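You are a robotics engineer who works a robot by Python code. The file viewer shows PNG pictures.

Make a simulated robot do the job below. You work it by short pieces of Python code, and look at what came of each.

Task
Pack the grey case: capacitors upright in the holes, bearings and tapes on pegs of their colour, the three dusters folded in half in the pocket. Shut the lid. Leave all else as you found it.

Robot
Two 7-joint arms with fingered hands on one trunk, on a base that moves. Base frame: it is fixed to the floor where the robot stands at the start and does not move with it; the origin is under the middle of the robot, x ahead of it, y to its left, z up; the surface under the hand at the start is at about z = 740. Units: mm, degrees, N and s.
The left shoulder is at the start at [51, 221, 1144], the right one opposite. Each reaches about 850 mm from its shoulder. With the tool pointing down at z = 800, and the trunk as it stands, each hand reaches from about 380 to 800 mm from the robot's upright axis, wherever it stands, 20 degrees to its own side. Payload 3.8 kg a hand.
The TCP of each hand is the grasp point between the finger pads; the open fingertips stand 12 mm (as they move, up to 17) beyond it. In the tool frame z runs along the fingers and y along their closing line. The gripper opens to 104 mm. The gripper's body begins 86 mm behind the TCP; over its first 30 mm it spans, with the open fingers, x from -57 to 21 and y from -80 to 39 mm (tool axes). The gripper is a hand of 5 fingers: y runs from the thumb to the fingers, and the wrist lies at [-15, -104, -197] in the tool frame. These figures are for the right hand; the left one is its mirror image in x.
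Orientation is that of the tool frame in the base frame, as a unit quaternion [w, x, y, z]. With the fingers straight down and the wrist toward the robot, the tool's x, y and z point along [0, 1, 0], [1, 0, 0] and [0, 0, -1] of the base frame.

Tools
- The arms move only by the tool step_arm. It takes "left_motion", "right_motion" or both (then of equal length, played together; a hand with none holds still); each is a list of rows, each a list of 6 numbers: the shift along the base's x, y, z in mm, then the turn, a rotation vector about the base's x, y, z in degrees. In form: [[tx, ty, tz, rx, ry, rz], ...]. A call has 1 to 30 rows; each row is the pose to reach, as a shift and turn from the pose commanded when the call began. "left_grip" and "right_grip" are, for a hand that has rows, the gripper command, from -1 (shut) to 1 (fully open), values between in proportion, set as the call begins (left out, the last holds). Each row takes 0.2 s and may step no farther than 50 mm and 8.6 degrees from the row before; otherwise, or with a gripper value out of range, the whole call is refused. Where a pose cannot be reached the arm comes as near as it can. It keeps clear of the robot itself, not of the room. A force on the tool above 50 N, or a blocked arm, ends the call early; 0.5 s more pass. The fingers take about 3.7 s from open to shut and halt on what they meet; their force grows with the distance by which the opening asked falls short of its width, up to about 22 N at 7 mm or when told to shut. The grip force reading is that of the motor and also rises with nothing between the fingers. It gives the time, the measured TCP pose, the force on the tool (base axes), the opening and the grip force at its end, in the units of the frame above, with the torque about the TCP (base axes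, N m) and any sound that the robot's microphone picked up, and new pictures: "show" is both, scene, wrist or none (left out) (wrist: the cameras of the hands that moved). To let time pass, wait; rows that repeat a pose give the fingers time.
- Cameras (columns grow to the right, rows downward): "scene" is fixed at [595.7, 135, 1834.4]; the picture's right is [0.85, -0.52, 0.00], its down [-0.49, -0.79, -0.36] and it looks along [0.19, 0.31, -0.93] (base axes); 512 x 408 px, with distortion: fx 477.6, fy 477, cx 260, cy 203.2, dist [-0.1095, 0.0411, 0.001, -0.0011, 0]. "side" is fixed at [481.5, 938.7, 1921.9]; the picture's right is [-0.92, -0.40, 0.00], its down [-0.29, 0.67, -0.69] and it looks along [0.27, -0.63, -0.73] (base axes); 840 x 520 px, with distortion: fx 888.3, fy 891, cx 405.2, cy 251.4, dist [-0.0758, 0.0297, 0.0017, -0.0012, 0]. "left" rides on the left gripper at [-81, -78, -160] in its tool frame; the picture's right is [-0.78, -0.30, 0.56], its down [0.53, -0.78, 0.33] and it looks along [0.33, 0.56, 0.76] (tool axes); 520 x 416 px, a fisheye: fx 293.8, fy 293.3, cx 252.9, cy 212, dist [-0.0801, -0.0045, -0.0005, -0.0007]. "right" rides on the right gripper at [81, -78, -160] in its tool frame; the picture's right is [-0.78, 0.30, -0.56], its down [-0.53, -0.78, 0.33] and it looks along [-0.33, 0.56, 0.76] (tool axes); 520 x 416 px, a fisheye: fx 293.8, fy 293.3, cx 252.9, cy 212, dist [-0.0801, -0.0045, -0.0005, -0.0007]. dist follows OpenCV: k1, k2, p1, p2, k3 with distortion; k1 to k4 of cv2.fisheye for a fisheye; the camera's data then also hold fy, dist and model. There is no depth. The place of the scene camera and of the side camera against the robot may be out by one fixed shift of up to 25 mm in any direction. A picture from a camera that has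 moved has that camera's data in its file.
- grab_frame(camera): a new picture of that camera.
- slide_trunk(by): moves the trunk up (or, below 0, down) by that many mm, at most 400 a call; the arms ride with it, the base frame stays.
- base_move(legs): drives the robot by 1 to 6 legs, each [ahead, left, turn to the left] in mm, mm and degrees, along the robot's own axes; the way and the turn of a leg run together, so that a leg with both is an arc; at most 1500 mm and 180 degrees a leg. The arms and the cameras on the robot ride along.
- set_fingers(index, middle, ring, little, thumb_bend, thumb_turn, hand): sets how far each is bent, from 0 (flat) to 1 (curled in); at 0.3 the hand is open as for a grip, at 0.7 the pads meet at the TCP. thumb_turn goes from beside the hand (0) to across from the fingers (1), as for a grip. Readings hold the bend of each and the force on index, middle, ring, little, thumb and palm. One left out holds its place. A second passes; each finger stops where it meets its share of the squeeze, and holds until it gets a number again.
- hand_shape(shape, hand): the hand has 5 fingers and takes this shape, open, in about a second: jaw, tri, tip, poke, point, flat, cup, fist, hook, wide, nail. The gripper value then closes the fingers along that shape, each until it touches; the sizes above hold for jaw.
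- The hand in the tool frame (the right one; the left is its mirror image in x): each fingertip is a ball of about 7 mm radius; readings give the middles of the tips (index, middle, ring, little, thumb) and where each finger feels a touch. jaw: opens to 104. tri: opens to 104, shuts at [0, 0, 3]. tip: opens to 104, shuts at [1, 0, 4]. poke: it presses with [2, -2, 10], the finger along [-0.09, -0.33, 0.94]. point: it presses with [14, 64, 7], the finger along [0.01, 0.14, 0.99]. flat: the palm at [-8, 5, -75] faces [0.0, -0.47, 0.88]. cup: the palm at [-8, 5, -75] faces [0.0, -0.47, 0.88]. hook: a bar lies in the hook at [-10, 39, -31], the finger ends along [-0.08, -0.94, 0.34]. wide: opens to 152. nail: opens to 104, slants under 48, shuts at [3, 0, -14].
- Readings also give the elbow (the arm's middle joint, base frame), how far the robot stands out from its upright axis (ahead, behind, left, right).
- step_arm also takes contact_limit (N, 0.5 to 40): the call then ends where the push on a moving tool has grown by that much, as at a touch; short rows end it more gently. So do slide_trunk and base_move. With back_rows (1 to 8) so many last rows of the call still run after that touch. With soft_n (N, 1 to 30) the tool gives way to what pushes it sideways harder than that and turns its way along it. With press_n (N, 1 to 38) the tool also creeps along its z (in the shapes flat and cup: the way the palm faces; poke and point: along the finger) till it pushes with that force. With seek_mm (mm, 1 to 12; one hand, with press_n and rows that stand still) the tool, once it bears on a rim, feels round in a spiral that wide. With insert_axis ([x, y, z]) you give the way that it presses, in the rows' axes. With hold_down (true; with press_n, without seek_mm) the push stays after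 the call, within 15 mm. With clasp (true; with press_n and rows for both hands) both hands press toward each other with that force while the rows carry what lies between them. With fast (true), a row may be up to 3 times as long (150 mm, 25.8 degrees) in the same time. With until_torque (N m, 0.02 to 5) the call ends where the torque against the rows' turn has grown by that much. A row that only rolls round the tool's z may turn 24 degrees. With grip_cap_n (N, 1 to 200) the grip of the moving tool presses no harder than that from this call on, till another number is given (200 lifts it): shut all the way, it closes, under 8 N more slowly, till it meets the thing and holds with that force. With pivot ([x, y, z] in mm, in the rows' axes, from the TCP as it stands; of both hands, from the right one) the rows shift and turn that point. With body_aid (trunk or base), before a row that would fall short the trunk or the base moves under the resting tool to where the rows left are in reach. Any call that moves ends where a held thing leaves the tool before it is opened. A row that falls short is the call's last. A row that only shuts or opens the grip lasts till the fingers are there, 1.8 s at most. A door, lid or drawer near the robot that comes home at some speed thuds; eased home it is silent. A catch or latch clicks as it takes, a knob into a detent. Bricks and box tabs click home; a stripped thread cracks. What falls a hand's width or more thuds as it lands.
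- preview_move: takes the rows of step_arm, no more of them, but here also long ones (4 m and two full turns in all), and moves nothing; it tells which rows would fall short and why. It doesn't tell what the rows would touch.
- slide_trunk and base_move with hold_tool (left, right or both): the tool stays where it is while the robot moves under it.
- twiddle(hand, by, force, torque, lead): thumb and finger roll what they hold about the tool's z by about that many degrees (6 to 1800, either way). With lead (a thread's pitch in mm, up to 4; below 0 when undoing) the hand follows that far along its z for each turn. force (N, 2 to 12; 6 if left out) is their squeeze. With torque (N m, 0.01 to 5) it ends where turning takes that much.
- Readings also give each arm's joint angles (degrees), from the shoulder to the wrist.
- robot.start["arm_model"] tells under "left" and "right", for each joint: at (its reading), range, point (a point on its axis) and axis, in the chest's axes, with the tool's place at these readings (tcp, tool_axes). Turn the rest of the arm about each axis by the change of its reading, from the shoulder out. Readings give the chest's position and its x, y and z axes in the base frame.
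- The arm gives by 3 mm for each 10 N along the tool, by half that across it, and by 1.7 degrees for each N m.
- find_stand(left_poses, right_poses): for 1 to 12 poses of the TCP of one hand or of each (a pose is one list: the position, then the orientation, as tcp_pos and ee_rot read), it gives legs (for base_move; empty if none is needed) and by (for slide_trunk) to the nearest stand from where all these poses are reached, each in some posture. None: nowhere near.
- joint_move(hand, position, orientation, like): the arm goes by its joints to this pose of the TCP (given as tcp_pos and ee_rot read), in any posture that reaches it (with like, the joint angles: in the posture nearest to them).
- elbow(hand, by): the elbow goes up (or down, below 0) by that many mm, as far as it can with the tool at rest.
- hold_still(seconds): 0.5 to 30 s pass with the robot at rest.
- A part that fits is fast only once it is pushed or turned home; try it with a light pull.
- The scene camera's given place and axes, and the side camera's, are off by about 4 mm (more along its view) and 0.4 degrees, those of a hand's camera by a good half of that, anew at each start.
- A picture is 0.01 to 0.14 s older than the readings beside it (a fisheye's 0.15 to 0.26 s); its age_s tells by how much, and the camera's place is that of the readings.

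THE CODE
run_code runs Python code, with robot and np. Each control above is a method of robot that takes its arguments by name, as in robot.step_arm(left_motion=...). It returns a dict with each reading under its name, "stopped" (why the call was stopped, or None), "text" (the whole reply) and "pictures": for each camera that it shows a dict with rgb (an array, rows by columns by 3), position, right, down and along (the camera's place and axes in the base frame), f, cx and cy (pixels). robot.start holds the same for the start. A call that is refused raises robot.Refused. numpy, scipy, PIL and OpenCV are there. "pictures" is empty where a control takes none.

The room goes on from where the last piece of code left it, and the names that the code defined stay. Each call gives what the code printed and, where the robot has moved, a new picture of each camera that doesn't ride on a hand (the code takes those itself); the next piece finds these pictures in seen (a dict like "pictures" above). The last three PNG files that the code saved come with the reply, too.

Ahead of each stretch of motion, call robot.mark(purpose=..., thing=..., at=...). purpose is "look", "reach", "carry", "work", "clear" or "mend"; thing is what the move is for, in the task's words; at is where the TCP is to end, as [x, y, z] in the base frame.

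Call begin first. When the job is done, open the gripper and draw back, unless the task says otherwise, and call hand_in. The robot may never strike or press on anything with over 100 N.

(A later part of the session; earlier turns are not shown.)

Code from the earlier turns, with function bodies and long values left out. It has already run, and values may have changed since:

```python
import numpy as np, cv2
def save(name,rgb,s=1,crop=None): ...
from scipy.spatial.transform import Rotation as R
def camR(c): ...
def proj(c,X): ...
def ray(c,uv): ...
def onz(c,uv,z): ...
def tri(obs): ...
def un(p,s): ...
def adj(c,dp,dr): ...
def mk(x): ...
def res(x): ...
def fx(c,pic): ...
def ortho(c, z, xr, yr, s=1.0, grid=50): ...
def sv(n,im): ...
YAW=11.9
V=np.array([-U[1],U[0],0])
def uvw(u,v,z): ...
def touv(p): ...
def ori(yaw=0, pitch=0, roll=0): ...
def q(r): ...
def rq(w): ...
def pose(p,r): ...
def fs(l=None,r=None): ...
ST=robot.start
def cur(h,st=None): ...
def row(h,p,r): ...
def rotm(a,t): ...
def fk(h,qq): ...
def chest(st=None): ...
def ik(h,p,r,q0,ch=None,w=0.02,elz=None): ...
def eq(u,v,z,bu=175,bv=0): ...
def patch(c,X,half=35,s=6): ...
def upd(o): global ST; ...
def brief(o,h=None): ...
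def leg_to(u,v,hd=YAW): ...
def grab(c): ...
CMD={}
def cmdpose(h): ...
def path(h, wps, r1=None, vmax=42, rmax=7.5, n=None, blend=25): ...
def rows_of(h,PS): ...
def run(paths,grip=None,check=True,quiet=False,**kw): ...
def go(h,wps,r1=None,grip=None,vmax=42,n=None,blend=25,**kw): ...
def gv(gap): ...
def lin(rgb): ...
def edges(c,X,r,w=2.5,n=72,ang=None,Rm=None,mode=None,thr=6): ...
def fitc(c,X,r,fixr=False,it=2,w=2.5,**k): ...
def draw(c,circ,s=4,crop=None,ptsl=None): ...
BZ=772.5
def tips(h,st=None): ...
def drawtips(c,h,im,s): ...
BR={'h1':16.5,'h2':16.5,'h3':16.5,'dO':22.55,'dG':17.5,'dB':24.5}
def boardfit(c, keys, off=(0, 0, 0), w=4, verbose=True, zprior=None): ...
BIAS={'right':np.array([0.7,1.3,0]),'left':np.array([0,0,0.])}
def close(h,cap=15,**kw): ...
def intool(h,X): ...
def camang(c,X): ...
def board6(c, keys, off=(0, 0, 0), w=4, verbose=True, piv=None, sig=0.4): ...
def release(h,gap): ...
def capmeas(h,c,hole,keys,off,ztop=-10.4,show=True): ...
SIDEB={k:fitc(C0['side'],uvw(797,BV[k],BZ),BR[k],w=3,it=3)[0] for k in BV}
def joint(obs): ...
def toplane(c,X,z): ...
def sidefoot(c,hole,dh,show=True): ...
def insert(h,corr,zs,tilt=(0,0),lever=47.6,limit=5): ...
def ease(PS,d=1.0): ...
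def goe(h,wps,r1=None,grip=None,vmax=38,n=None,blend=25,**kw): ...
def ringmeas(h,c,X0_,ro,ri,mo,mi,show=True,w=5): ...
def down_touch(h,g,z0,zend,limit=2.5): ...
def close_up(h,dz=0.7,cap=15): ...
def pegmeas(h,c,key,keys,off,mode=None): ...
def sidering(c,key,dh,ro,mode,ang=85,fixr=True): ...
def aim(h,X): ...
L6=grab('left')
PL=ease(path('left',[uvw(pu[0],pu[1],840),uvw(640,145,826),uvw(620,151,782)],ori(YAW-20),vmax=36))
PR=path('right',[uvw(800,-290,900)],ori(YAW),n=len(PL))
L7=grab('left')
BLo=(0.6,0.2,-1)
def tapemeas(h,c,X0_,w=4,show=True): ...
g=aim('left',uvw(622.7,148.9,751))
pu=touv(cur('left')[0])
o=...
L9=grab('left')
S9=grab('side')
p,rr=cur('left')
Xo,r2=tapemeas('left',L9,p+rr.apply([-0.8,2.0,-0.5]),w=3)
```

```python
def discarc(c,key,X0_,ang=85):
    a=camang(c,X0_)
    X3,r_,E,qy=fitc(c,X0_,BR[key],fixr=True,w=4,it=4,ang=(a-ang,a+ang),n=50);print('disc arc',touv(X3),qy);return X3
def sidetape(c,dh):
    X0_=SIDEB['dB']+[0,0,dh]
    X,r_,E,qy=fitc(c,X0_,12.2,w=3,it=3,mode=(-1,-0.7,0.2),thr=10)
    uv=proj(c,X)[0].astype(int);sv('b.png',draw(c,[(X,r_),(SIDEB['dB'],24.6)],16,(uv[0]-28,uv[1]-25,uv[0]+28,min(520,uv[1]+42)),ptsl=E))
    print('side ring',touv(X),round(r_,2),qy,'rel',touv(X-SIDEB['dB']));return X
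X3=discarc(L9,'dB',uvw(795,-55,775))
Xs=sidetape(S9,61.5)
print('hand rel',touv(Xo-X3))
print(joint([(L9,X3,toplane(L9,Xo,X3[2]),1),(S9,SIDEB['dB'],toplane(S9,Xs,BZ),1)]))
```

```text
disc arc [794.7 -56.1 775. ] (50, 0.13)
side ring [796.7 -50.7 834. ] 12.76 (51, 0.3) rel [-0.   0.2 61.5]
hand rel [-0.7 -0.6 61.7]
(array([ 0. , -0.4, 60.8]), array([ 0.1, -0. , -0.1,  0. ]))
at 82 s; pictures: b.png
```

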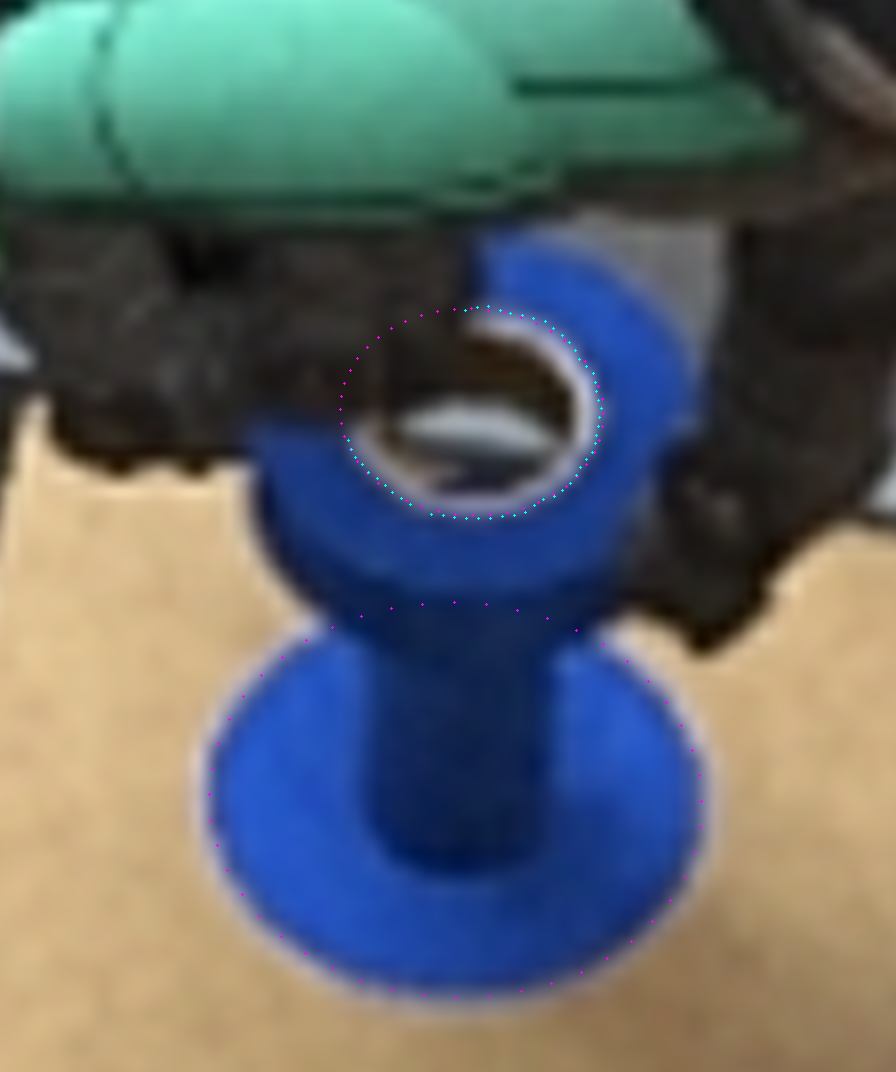

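```python
o=insert('left',(-0.2,0.3),(831,827,820,808,796,789,786,782),limit=4)
L6=grab('left');save('left.png',L6['rgb'],5,(190,160,390,360))
```

```text
t=85.0 stop=stopped in row 8 (left hand): the force on the tool changed by as much as was asked; the commanded pose now lies on the row's line, as far along as the tool got
 left uvz [793.1 -53.6 787.5] F [0.6, 0.0, 0.9] gap 35.4 gf 14.9 ff [8.5, 8.2, 0.0, 0.1, 14.3, 0.0] j [52, 7, -46, 74, 22, -66, 21]
[0.01, 0.02, -0.01]
at 85 s; pictures: scene, side, left.png
```

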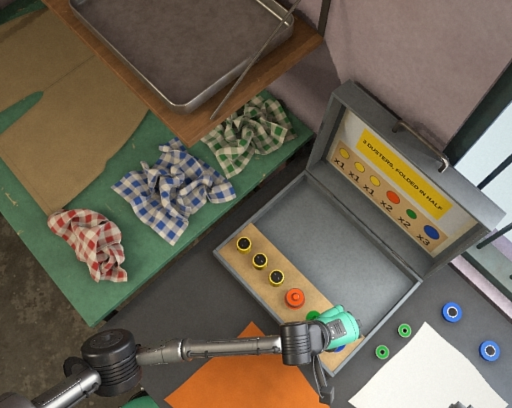

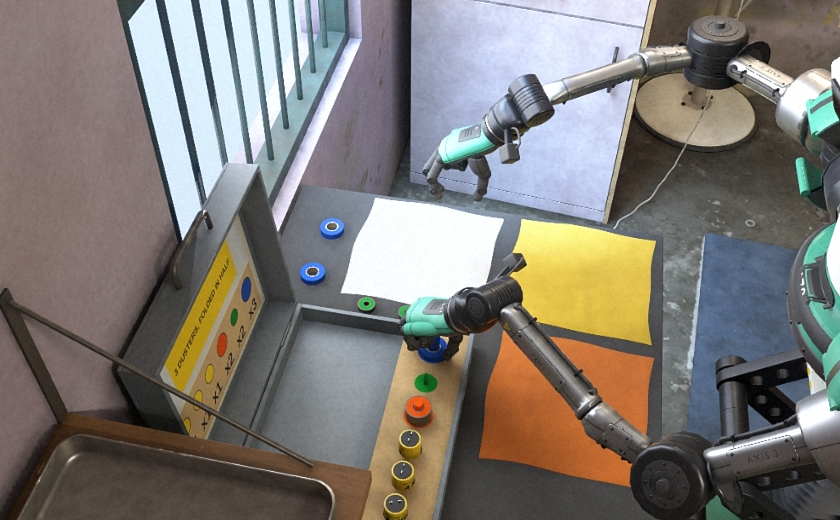

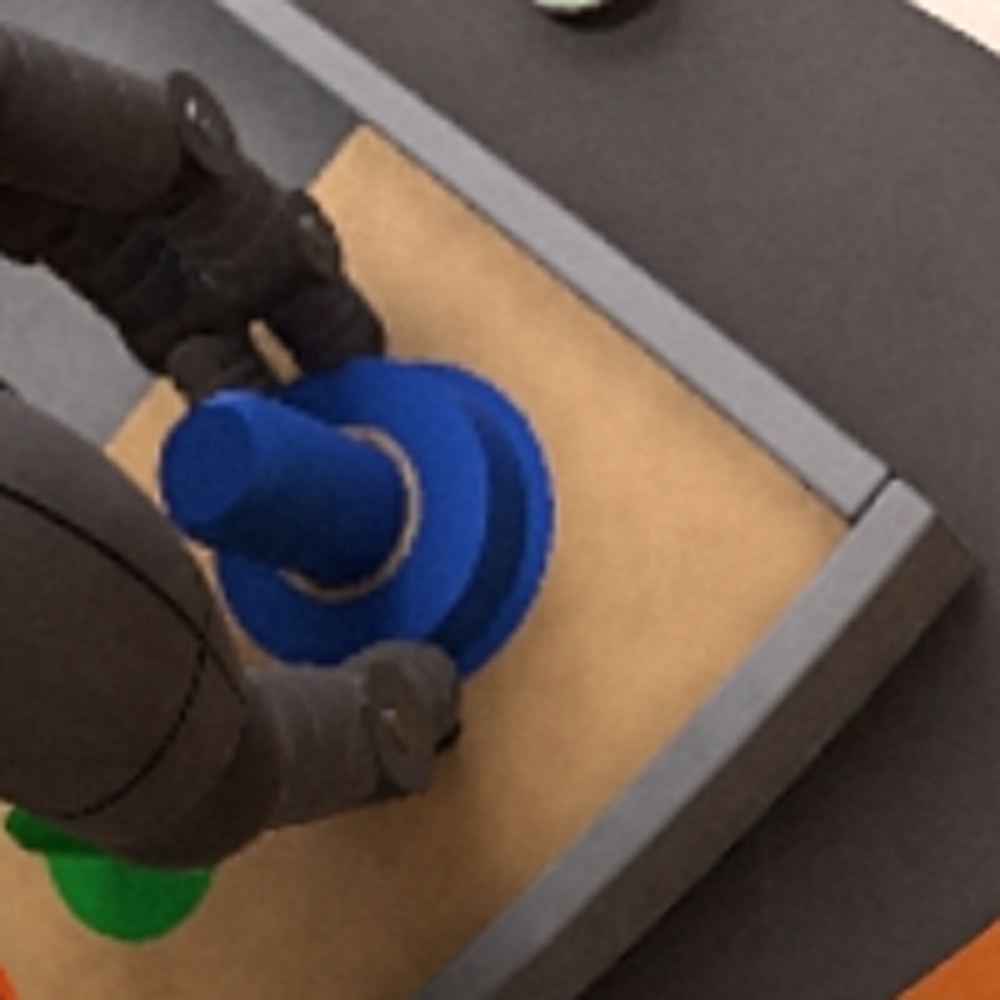

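```python
robot.mark(purpose='clear',thing='blue tape',at=[float(a) for a in uvw(690,270,880)])
release('left',50)
pu=touv(cur('left')[0])
o=go('left',[uvw(pu[0],pu[1],862),uvw(690,270,880)],ori(YAW-12),blend=35)
print(touv(np.array(o['left_elbow'])),touv(np.array(o['right_elbow'])),o['trunk travel left (down, up)'])
def chest_guess(dz,fw,tilt):
    cp,cR=chest();return cp+uvw(fw,0,dz),R.from_rotvec(V*np.radians(tilt)).as_matrix()@cR
for h in('left','right'):
    qq=np.array(ST[h+'_joint angles'])
    for f in np.linspace(0.2,1,5):
        s=ik(h,*cur(h),qq,chest_guess(-200*f,100*f,14*f));qq=s[0]
    print(h,qq,s[1],touv(s[2][3]))
print(robot.preview_move(right_motion=[row('right',uvw(1040,-194,750),ori(YAW-5))])['text'])
print(robot.preview_move(right_motion=[row('right',uvw(931,-143,750),ori(YAW))])['text'])
```

```text
t=89.2 stop=None
 left uvz [689.9 270.  880.2] F [0.1, 0.4, -0.1] gap 50.4 gf 0.0 ff [0.1, 0.1, 0.1, 0.0, 0.0, 0.0] j [23, 57, -11, 114, 53, -72, 16]
[297.  431.2 991.1] [ 416.4 -478.  1113. ] [-220.0, 237.0]
left [ 49.5  72.7   8.3 128.5  81.8 -95.1  25.8] 0.00431698218456275 [389.8 468.1 871.7]
right [ 116.5   64.2  -66.7  109.3 -105.2   88.4 -137.5] 0.0010643518653244198 [ 476.9 -505.3  954.2]
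right hand would fall short: row 1 (row 1: the arm is stretched; short by 122.0 mm and 2.0 degrees; the last pose is in reach with the trunk moved by -200.0 mm; with body_aid the robot looks for a place from which the rows are in reach)
right fingertips at the last pose, as now bent (base frame): [[1088.0, 38.0, 747.0], [1090.0, 20.0, 747.0], [1054.0, -1.0, 807.0], [1054.0, -13.0, 813.0], [1025.0, 21.0, 748.0]]
right hand would fall short: row 1 (row 1: the arm is stretched; short by 16.0 mm and 0.0 degrees; the last pose is in reach with the trunk moved by -100.0 mm; with body_aid the robot looks for a place from which the rows are in reach)
right fingertips at the last pose, as now bent (base frame): [[970.0, 68.0, 747.0], [973.0, 50.0, 747.0], [939.0, 26.0, 807.0], [940.0, 14.0, 813.0], [908.0, 45.0, 748.0]]
at 89 s; pictures: scene, side
```

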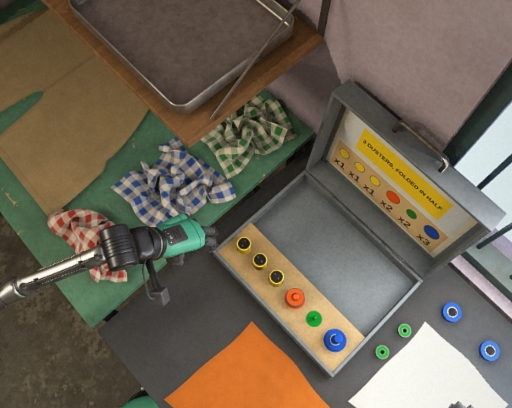

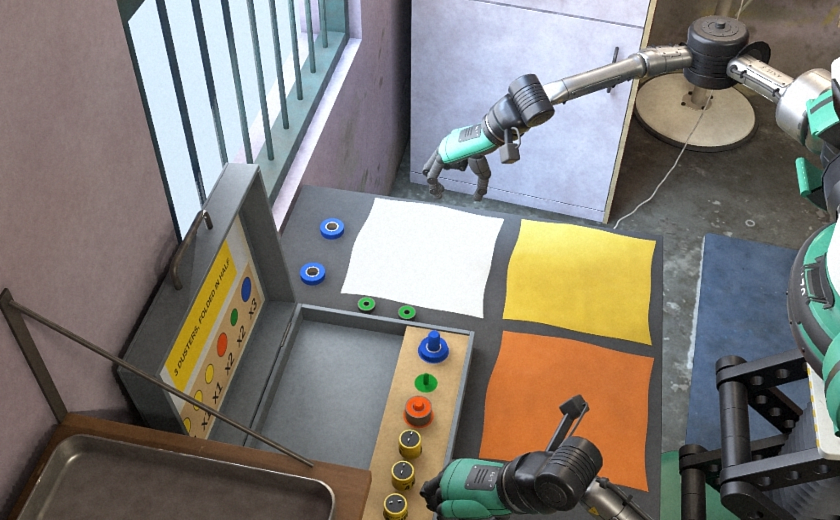

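```python
robot.mark(purpose='reach',thing='green bearing',at=[float(a) for a in uvw(858,-141,750)])
o=upd(robot.slide_trunk(by=-120,hold_tool='both'));CMD.clear();brief(o)
print(touv(np.array(o['left_elbow'])),touv(np.array(o['right_elbow'])),o['trunk travel left (down, up)'],touv(np.array(o['chest position'])),o['chest axes'],o['stands out'])
```

```text
t=91.7 stop=None
 left uvz [689.2 270.8 880.5] F [0.0, 0.1, -0.1] gap 50.4 gf 0.1 ff [0.0, 0.1, 0.0, 0.1, 0.1, 0.1] j [42, 65, 0, 124, 68, -89, 21]
 right uvz [ 799.9 -291.3  901.1] F [0.0, -0.1, 0.4] gap 49.9 gf 0.2 ff [0.0, 0.0, 0.0, 0.0, 0.1, 0.0] j [108, 61, -73, 104, -112, 78, -138]
[354.  452.8 899. ] [ 443.4 -496.  1008.2] [-100.0, 357.0] [ 240.4  -33.  1014.9] [[0.926, 0.1957, -0.3228], [-0.2067, 0.9784, 0.0], [0.3158, 0.0668, 0.9465]] [690.0, 360.0, 560.0, 540.0]
at 92 s; pictures: scene, side
```

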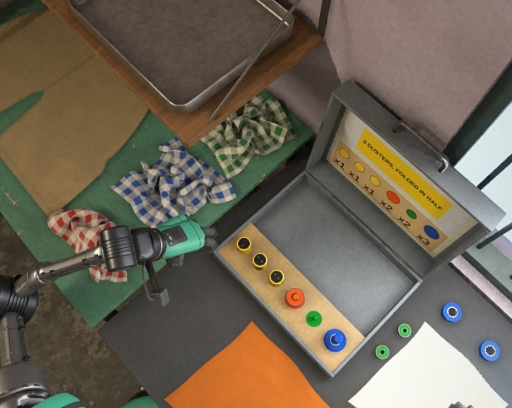

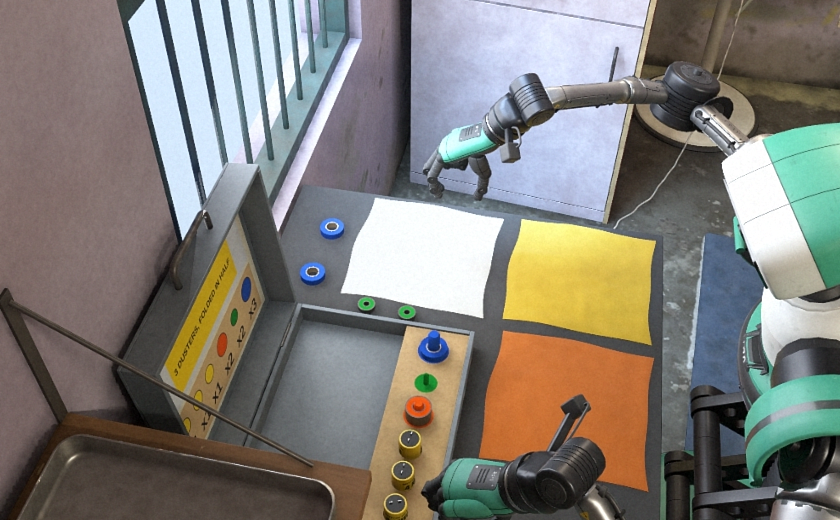

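```python
o=goe('right',[uvw(850,-160,850),uvw(858,-141,815),uvw(858,-141,785)],ori(YAW),grip=gv(46),vmax=36)
R7=grab('right');save('right.png',R7['rgb'],2.5)
GR=(0.7,-0.3,0.6)
for z in(746,749,752): Xo,r1,Xi,r2=ringmeas('right',R7,uvw(860,-139,z),12.8,6,GR,tuple(-np.array(GR)),w=4)
x,B=board6(R7,['dG'],(2,3,2),piv='dG')
```

```text
t=93.7 stop=None
 right uvz [ 858.2 -140.7  783.6] F [-0.3, 0.1, 0.3] gap 46.7 gf 0.0 ff [0.0, 0.1, 0.1, 0.1, 0.1, 0.2] j [100, 35, -81, 88, -128, 71, -123]
outer [ 859.7 -142.   746. ] 12.65 (72, 0.09) inner [ 859.8 -142.   746. ] 6.9 (72, 0.06) tool [-1.4  1.5 37.6]
outer [ 858.5 -140.8  749. ] 12.46 (72, 0.09) inner [ 858.6 -140.8  749. ] 6.79 (72, 0.06) tool [-0.1  0.3 34.6]
outer [ 857.3 -139.5  752. ] 12.26 (72, 0.09) inner [ 857.4 -139.6  752. ] 6.69 (72, 0.06) tool [ 1.1 -0.9 31.6]
board6 [-0.09, -0.54, 3.29, 0.01, -0.01, -0.0] n 43 of 43 sd 0.05
at 94 s; pictures: scene, side, right.png, a.png
```

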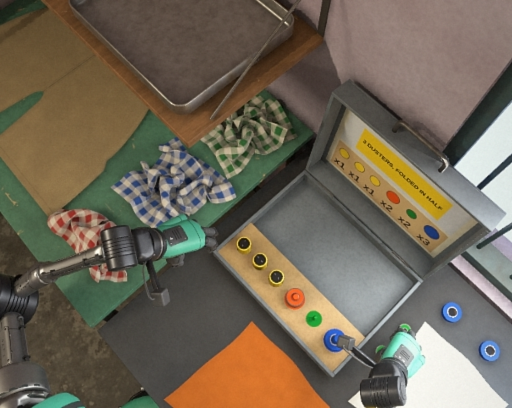

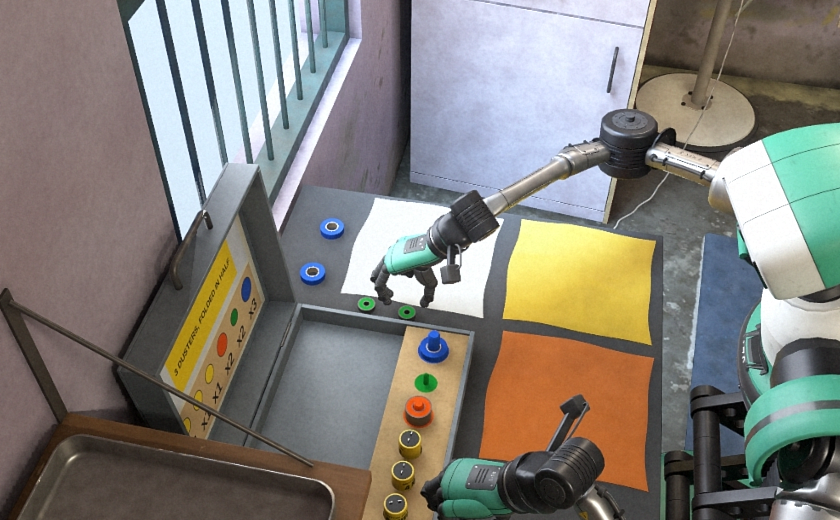

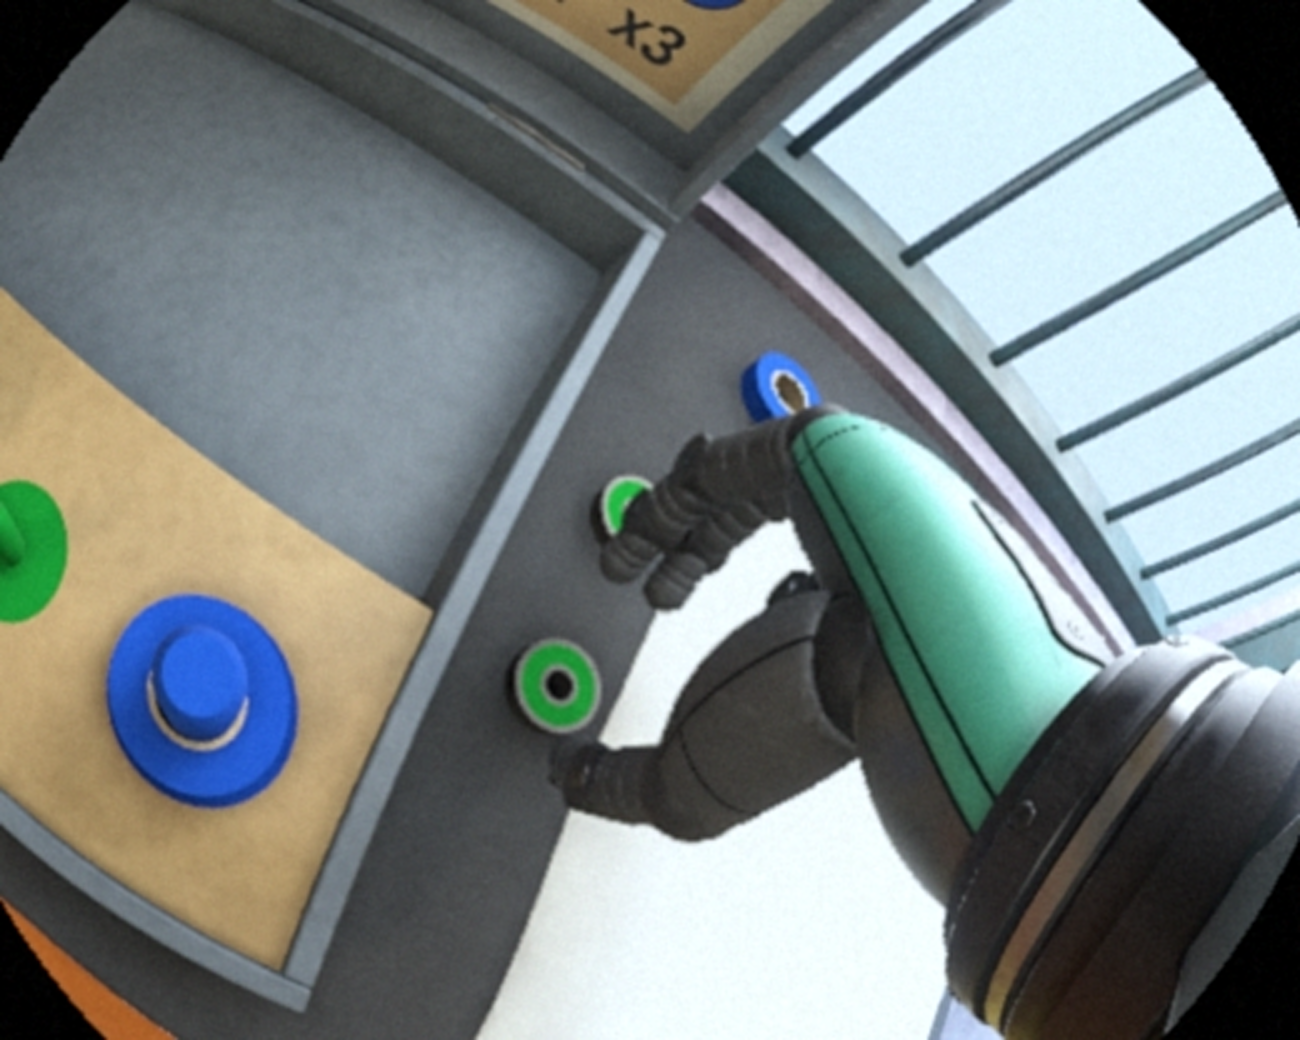

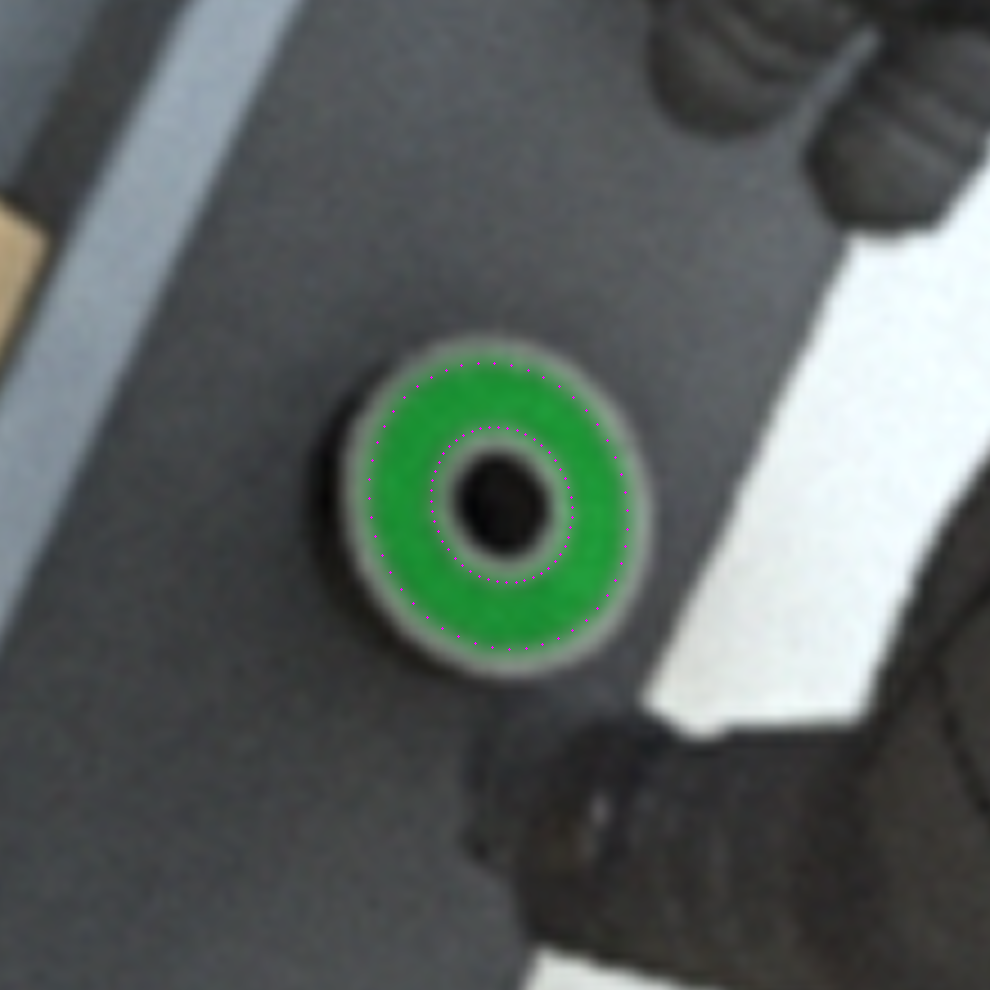

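```python
def down_touch(h,g,z0,zend,limit=2.5,r1=None):
    p,rr=cmdpose(h);r1=rr if r1 is None else r1
    PS=[(np.r_[g[:2],z],r1) for z in list(np.linspace(p[2],z0,3)[1:])+list(np.linspace(z0,zend,4)[1:])]
    return run({h:PS},contact_limit=limit)
g=aim('right',uvw(858.5,-140.8,751))
o=down_touch('right',g,757,746,r1=ori(YAW,2.3))
print(o['right_fingertips'],tips('right')[:,2])
R8=grab('right')
for z in(746,749,752): Xo,r1,Xi,r2=ringmeas('right',R8,uvw(858.5,-140.8,z),12.5,6.8,GR,tuple(-np.array(GR)),w=3)
o=close_up('right',dz=0.1,cap=12);print(o['right_fingertips'],tips('right')[:,2]);zg=o['right_tcp_pos'][2]
R8=grab('right')
for z in(746,749,752): Xo,r1,Xi,r2=ringmeas('right',R8,uvw(858.5,-140.8,z),12.5,6.8,GR,tuple(-np.array(GR)),w=3)
```

```text
t=95.8 stop=stopped in row 4 (right hand): the force on the tool changed by as much as was asked; the commanded pose now lies on the row's line, as far along as the tool got
 right uvz [ 857.3 -140.9  753.9] F [0.2, -0.4, 1.4] gap 46.7 gf 0.1 ff [0.0, 0.0, 0.1, 0.0, 0.8, 0.0] j [97, 36, -83, 90, -133, 68, -120]
[[7.7, 30.1, 4.3], [-8.7, 30.2, 4.1], [-24.8, -6.8, -54.9], [-35.7, -7.1, -61.8], [-0.1, -30.5, 2.3]] [750.7 750.8 808.5 815.3 750.6]
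outer [ 860.5 -141.6  746. ] 12.78 (72, 0.08) inner [ 860.6 -141.7  746. ] 6.85 (72, 0.09) tool [-0.8  3.   8. ]
outer [ 858.9 -140.2  749. ] 12.55 (72, 0.09) inner [ 859.  -140.2  749. ] 6.72 (72, 0.09) tool [0.7 1.5 5. ]
outer [ 857.4 -138.7  752. ] 12.32 (72, 0.08) inner [ 857.5 -138.7  752. ] 6.6 (72, 0.08) tool [2.2 0.  1.9]
t=97.9 stop=None
 right uvz [ 857.  -140.7  754.3] F [0.3, -0.1, 1.3] gap 22.1 gf 10.2 ff [4.0, 5.1, 0.1, 0.0, 8.3, 0.1] j [97, 36, -83, 90, -133, 68, -120]
[[9.1, 16.6, 4.3], [-9.4, 14.5, 4.2], [-25.0, -6.7, -61.3], [-36.4, -7.3, -66.4], [-0.1, -21.0, 2.4]] [750.6 750.6 815.3 820.3 751.1]
outer [ 860.1 -141.2  746. ] 12.71 (57, 0.16) inner [ 860.1 -141.2  746. ] 6.87 (72, 0.09) tool [-0.4  2.8  8.4]
outer [ 858.5 -139.7  749. ] 12.49 (58, 0.17) inner [ 858.5 -139.7  749. ] 6.75 (72, 0.09) tool [1.  1.3 5.4]
outer [ 856.9 -138.2  752. ] 12.25 (58, 0.17) inner [ 857.  -138.2  752. ] 6.62 (72, 0.08) tool [ 2.5 -0.2  2.3]
at 98 s; pictures: scene, side, a.png
```

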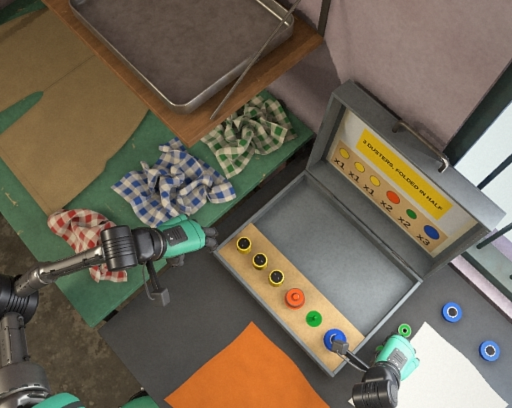

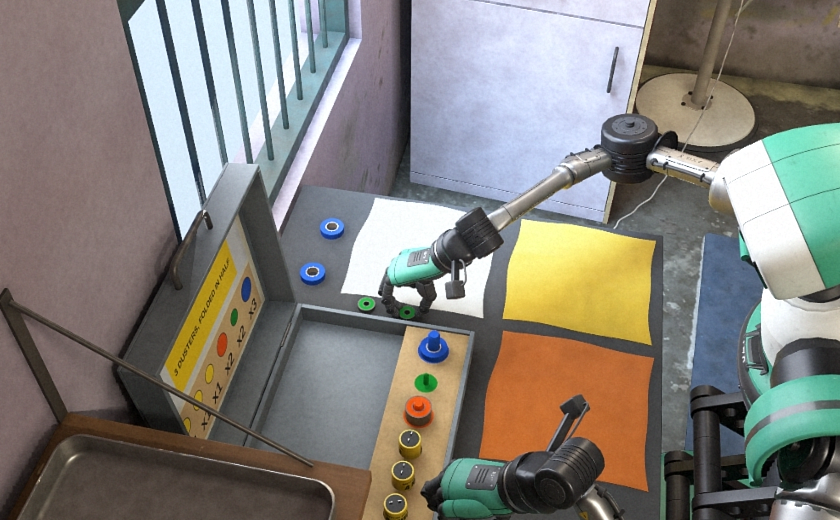

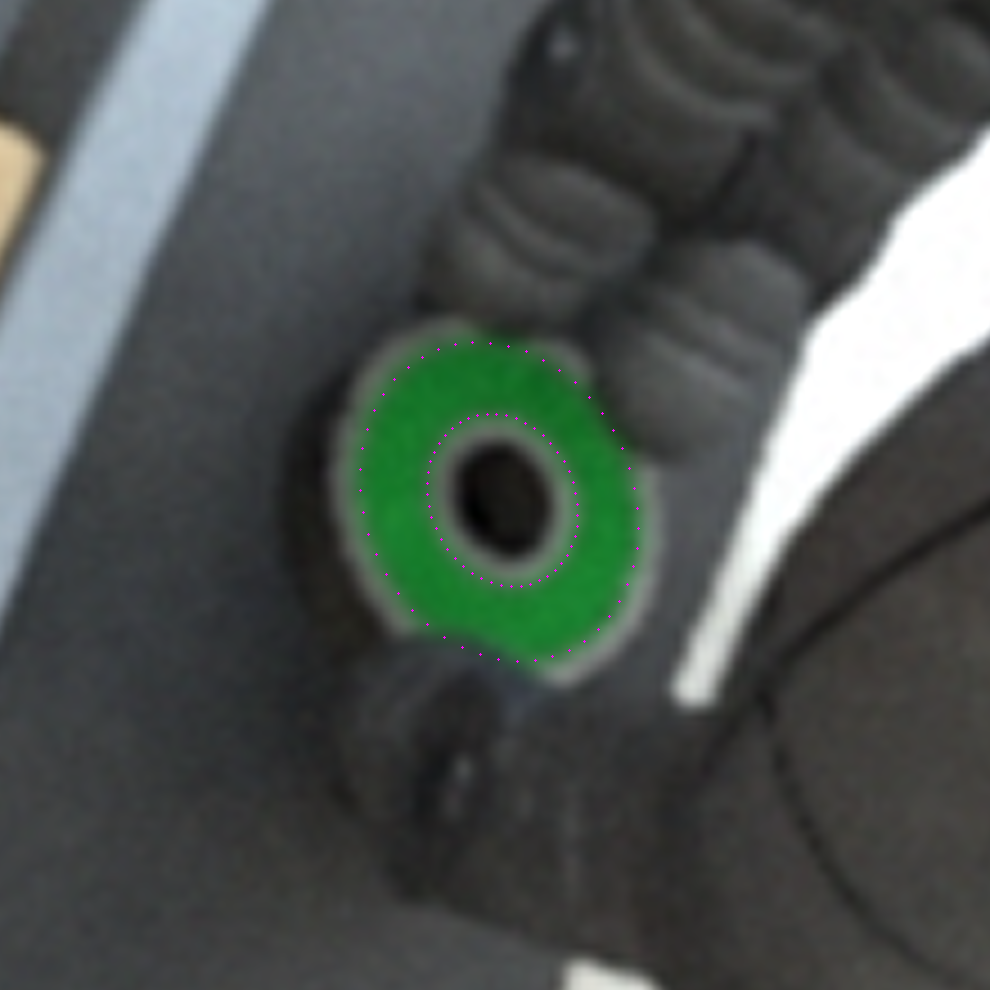

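```python
robot.mark(purpose='carry',thing='green bearing',at=[float(a) for a in uvw(796,13,790)])
p,rr=cmdpose('right')
o=run({'right':[(p+[0,0,d],rr) for d in(6,18,40)]})
R8=grab('right');p,rr=cur('right');print(o['right_fingertips'])
Xo,r1,Xi,r2=ringmeas('right',R8,p+rr.apply([1.3,1.0,4.4]),12.4,6.7,GR,tuple(-np.array(GR)),w=3)
```

```text
t=99.0 stop=None
 right uvz [ 856.7 -140.3  794.7] F [-0.1, -0.2, 0.1] gap 19.6 gf 11.5 ff [3.4, 7.4, 0.0, 0.0, 9.5, 0.0] j [100, 36, -81, 91, -129, 72, -122]
[[8.4, 15.1, 2.8], [-9.4, 14.5, 4.2], [-25.5, -4.8, -65.7], [-37.4, -6.2, -70.3], [1.2, -17.8, 2.3]]
outer [ 856.7 -138.8  790.3] 11.31 (29, 0.26) inner [ 858.6 -137.   790.3] 5.93 (63, 0.3) tool [ 1.5 -0.1  4.4]
at 99 s; pictures: scene, side, a.png
```

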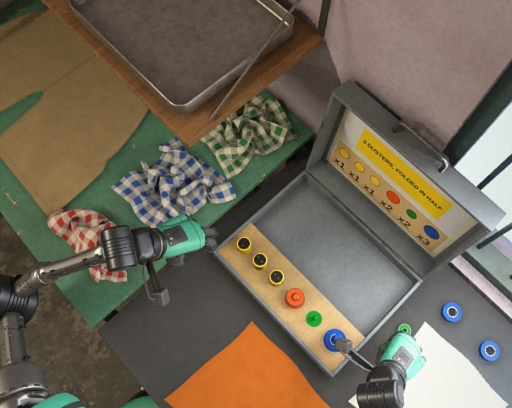

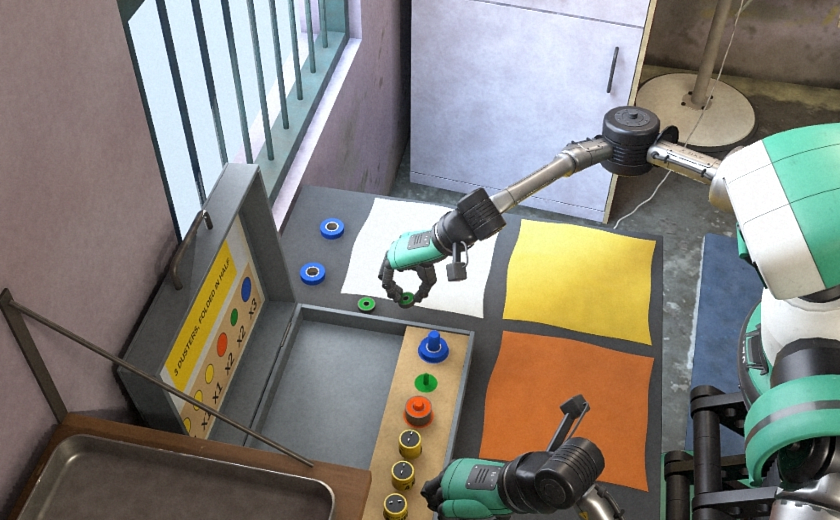

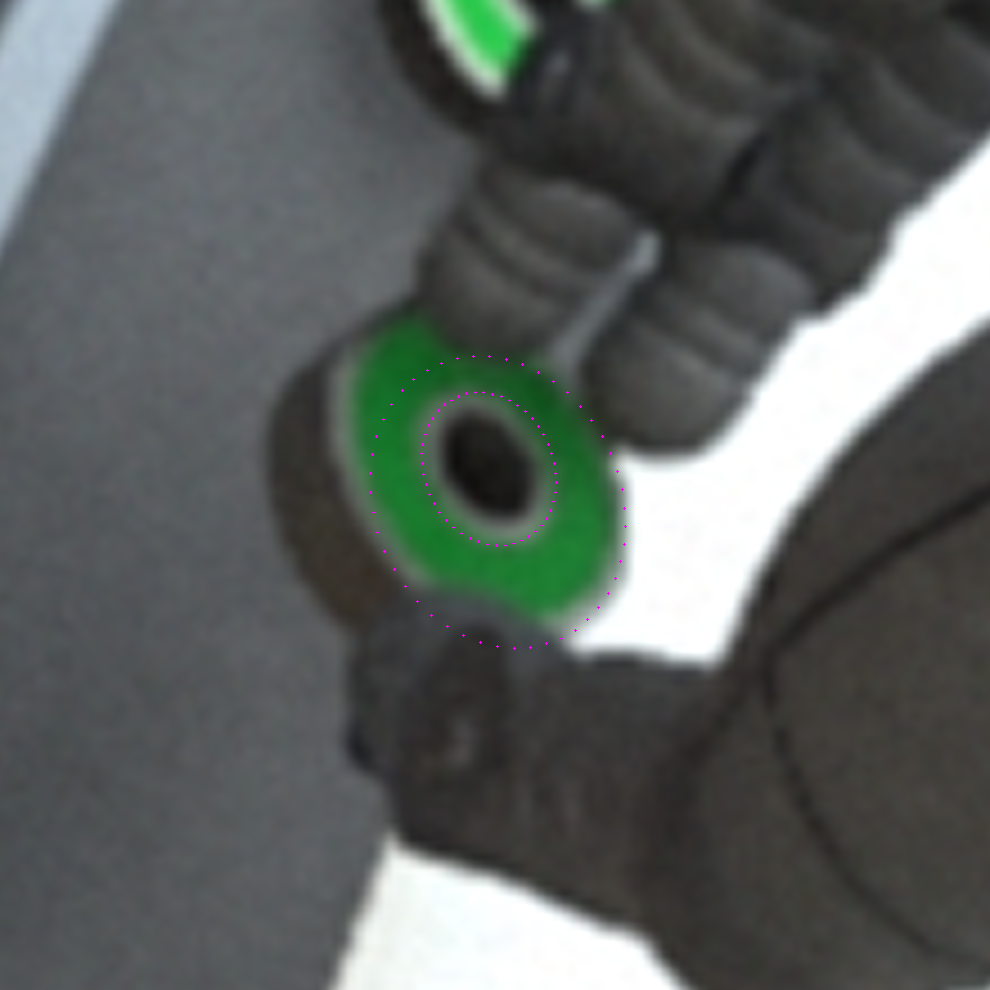

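```python
robot.mark(purpose='mend',thing='green bearing',at=[float(a) for a in uvw(857,-141,752)])
p,rr=cmdpose('right')
o=run({'right':[(np.r_[p[:2],z],ori(YAW,0)) for z in(778,764,758,755,752)]},contact_limit=2.5)
release('right',38)
p,rr=cur('right');CMD.clear()
o=run({'right':[(p,rr)]*2},check=False,press_n=3.5)
print(o['right_fingertips'],tips('right')[:,2])
R8=grab('right')
for z in(749,750.5,752): Xo,r1,Xi,r2=ringmeas('right',R8,uvw(858.5,-140,z),12.5,6.8,GR,tuple(-np.array(GR)),w=4)
```

```text
t=101.2 stop=stopped in row 4 (right hand): the force on the tool changed by as much as was asked; the commanded pose now lies on the row's line, as far along as the tool got
 right uvz [ 857.7 -141.1  762.5] F [-0.1, 0.3, 0.2] gap 14.0 gf 8.3 ff [0.0, 0.0, 0.1, 0.0, 0.0, 0.0] j [98, 36, -82, 89, -130, 69, -122]
t=103.2 stop=None
 right uvz [ 857.2 -141.   759.5] F [0.0, 0.2, -0.1] gap 34.5 gf 0.0 ff [0.0, 0.0, 0.0, 0.0, 0.1, 0.1] j [98, 36, -82, 89, -130, 69, -122]
[[9.5, 26.6, 3.6], [-9.4, 26.5, 4.0], [-25.4, -7.4, -55.8], [-35.4, -8.6, -61.8], [-0.6, -27.7, 2.5]] [756.1 755.7 815.2 821.2 756.8]
outer [ 857.2 -136.   749. ] 11.31 (12, 0.31) inner [ 857.1 -136.8  749. ] 7.01 (20, 0.25) tool [ 4.9 -0.1 10.5]
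outer [ 859.4 -136.1  750.5] 11.07 (10, 0.26) inner [ 858.5 -135.7  750.5] 8.14 (20, 0.23) tool [4.8 2.1 9. ]
outer [ 859.9 -133.3  752. ] 8.77 (16, 0.24) inner [ 860.1 -131.5  752. ] 4.52 (16, 0.27) tool [7.7 2.7 7.5]
at 103 s; pictures: scene, side, a.png
```

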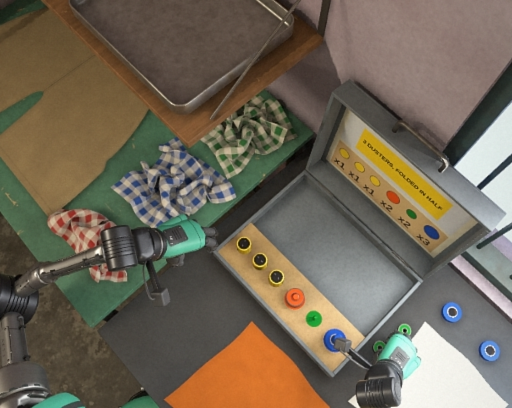

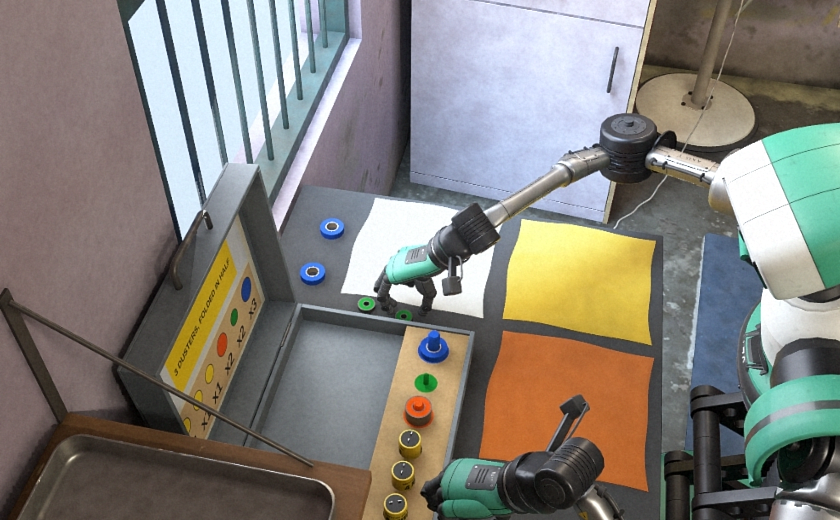

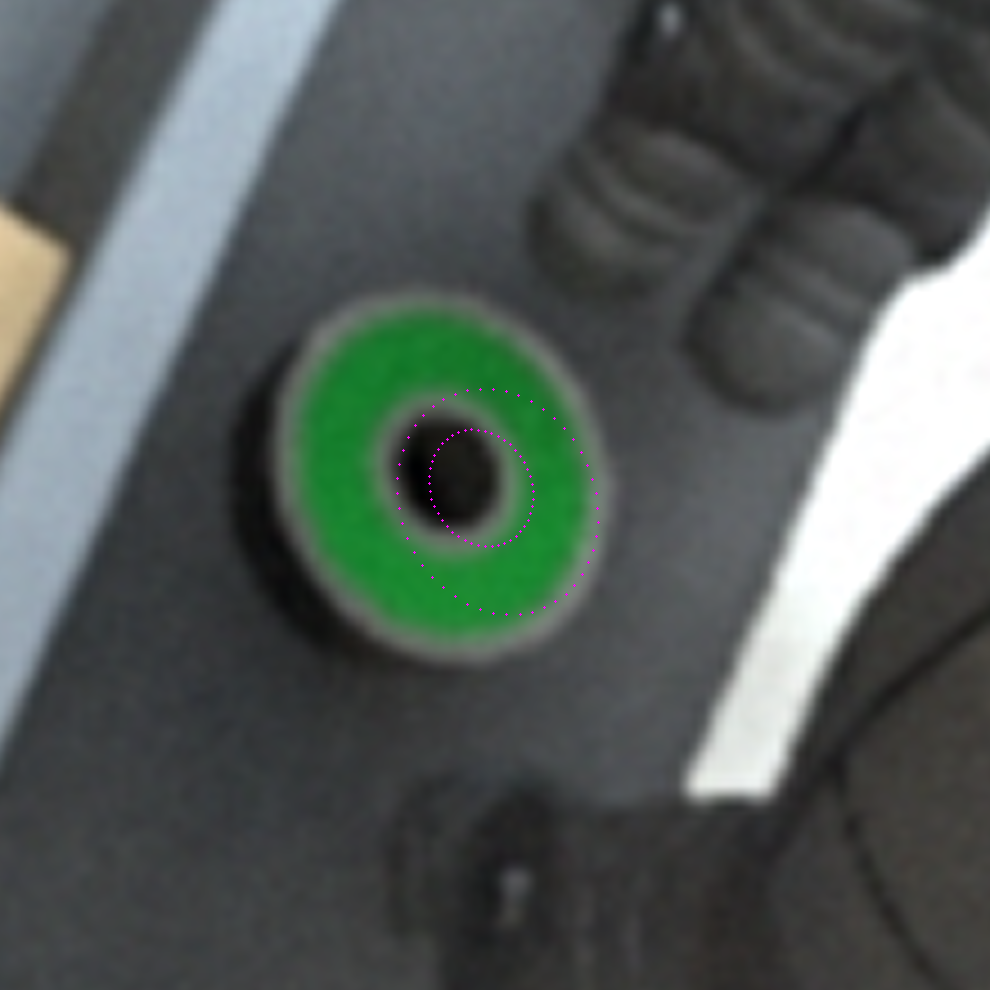

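```python
Xo,r1,Xi,r2=ringmeas('right',R8,uvw(862,-128,750.5),12.5,6.8,GR,tuple(-np.array(GR)),w=4)
g=Xo-cur('right')[1].apply(BIAS['right']);rr=ori(YAW,0);print(touv(g))
robot.mark(purpose='mend',thing='green bearing',at=[float(a) for a in np.r_[g[:2],752]])
p=cur('right')[0]
o=run({'right':[(p+[0,0,4],rr),(np.r_[(g[:2]+p[:2])/2,764],rr),(np.r_[g[:2],763],rr),(np.r_[g[:2],758],rr),(np.r_[g[:2],754],rr),(np.r_[g[:2],751],rr),(np.r_[g[:2],748],rr)]},grip=gv(44),contact_limit=3)
print(o['right_fingertips'],tips('right')[:,2],o['right_torque'])
R8=grab('right')
for z in(749,750.5,752): Xo2,r1,Xi,r2=ringmeas('right',R8,np.r_[Xo[:2],z],12.5,6.8,GR,tuple(-np.array(GR)),w=3)
print([k for k in o.keys() if k.startswith('right')])
```

```text
outer [ 860.4 -129.1  750.5] 12.36 (72, 0.11) inner [ 860.4 -129.1  750.5] 6.61 (72, 0.08) tool [11.9  3.2  9. ]
[ 858.8 -129.5  750.5]
t=105.4 stop=stopped in row 7 (right hand): the force on the tool changed by as much as was asked; the commanded pose now lies on the row's line, as far along as the tool got
 right uvz [ 858.8 -129.3  753.7] F [0.0, 0.2, 0.9] gap 43.2 gf 0.0 ff [0.9, 0.2, 0.0, 0.1, 0.0, 0.0] j [98, 33, -83, 87, -130, 69, -121]
[[9.3, 28.8, 4.4], [-9.0, 29.1, 4.5], [-25.4, -7.4, -55.8], [-35.4, -8.6, -61.8], [0.0, -30.2, 3.1]] [749.2 749.1 809.5 815.5 750.7] [0.0, -0.05, -0.01]
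outer [ 861.3 -129.9  749. ] 12.54 (72, 0.1) inner [ 861.3 -130.   749. ] 6.71 (72, 0.1) tool [-0.6  2.5  4.7]
outer [ 860.6 -129.2  750.5] 12.43 (72, 0.1) inner [ 860.6 -129.2  750.5] 6.65 (72, 0.1) tool [0.1 1.8 3.2]
outer [ 859.9 -128.4  752. ] 12.32 (72, 0.1) inner [ 859.9 -128.5  752. ] 6.59 (72, 0.1) tool [0.8 1.1 1.7]
['right_tcp_pos', 'right_ee_rot', 'right_contact_force', 'right_torque', 'right_finger_gap', 'right_grasp_force', 'right_shape', 'right_bend', 'right_finger forces', 'right_fingertips', 'right_touch', 'right_joint angles', 'right_elbow', "right joints allow a turn about the tool's z of"]
at 105 s; pictures: scene, side, a.png
```

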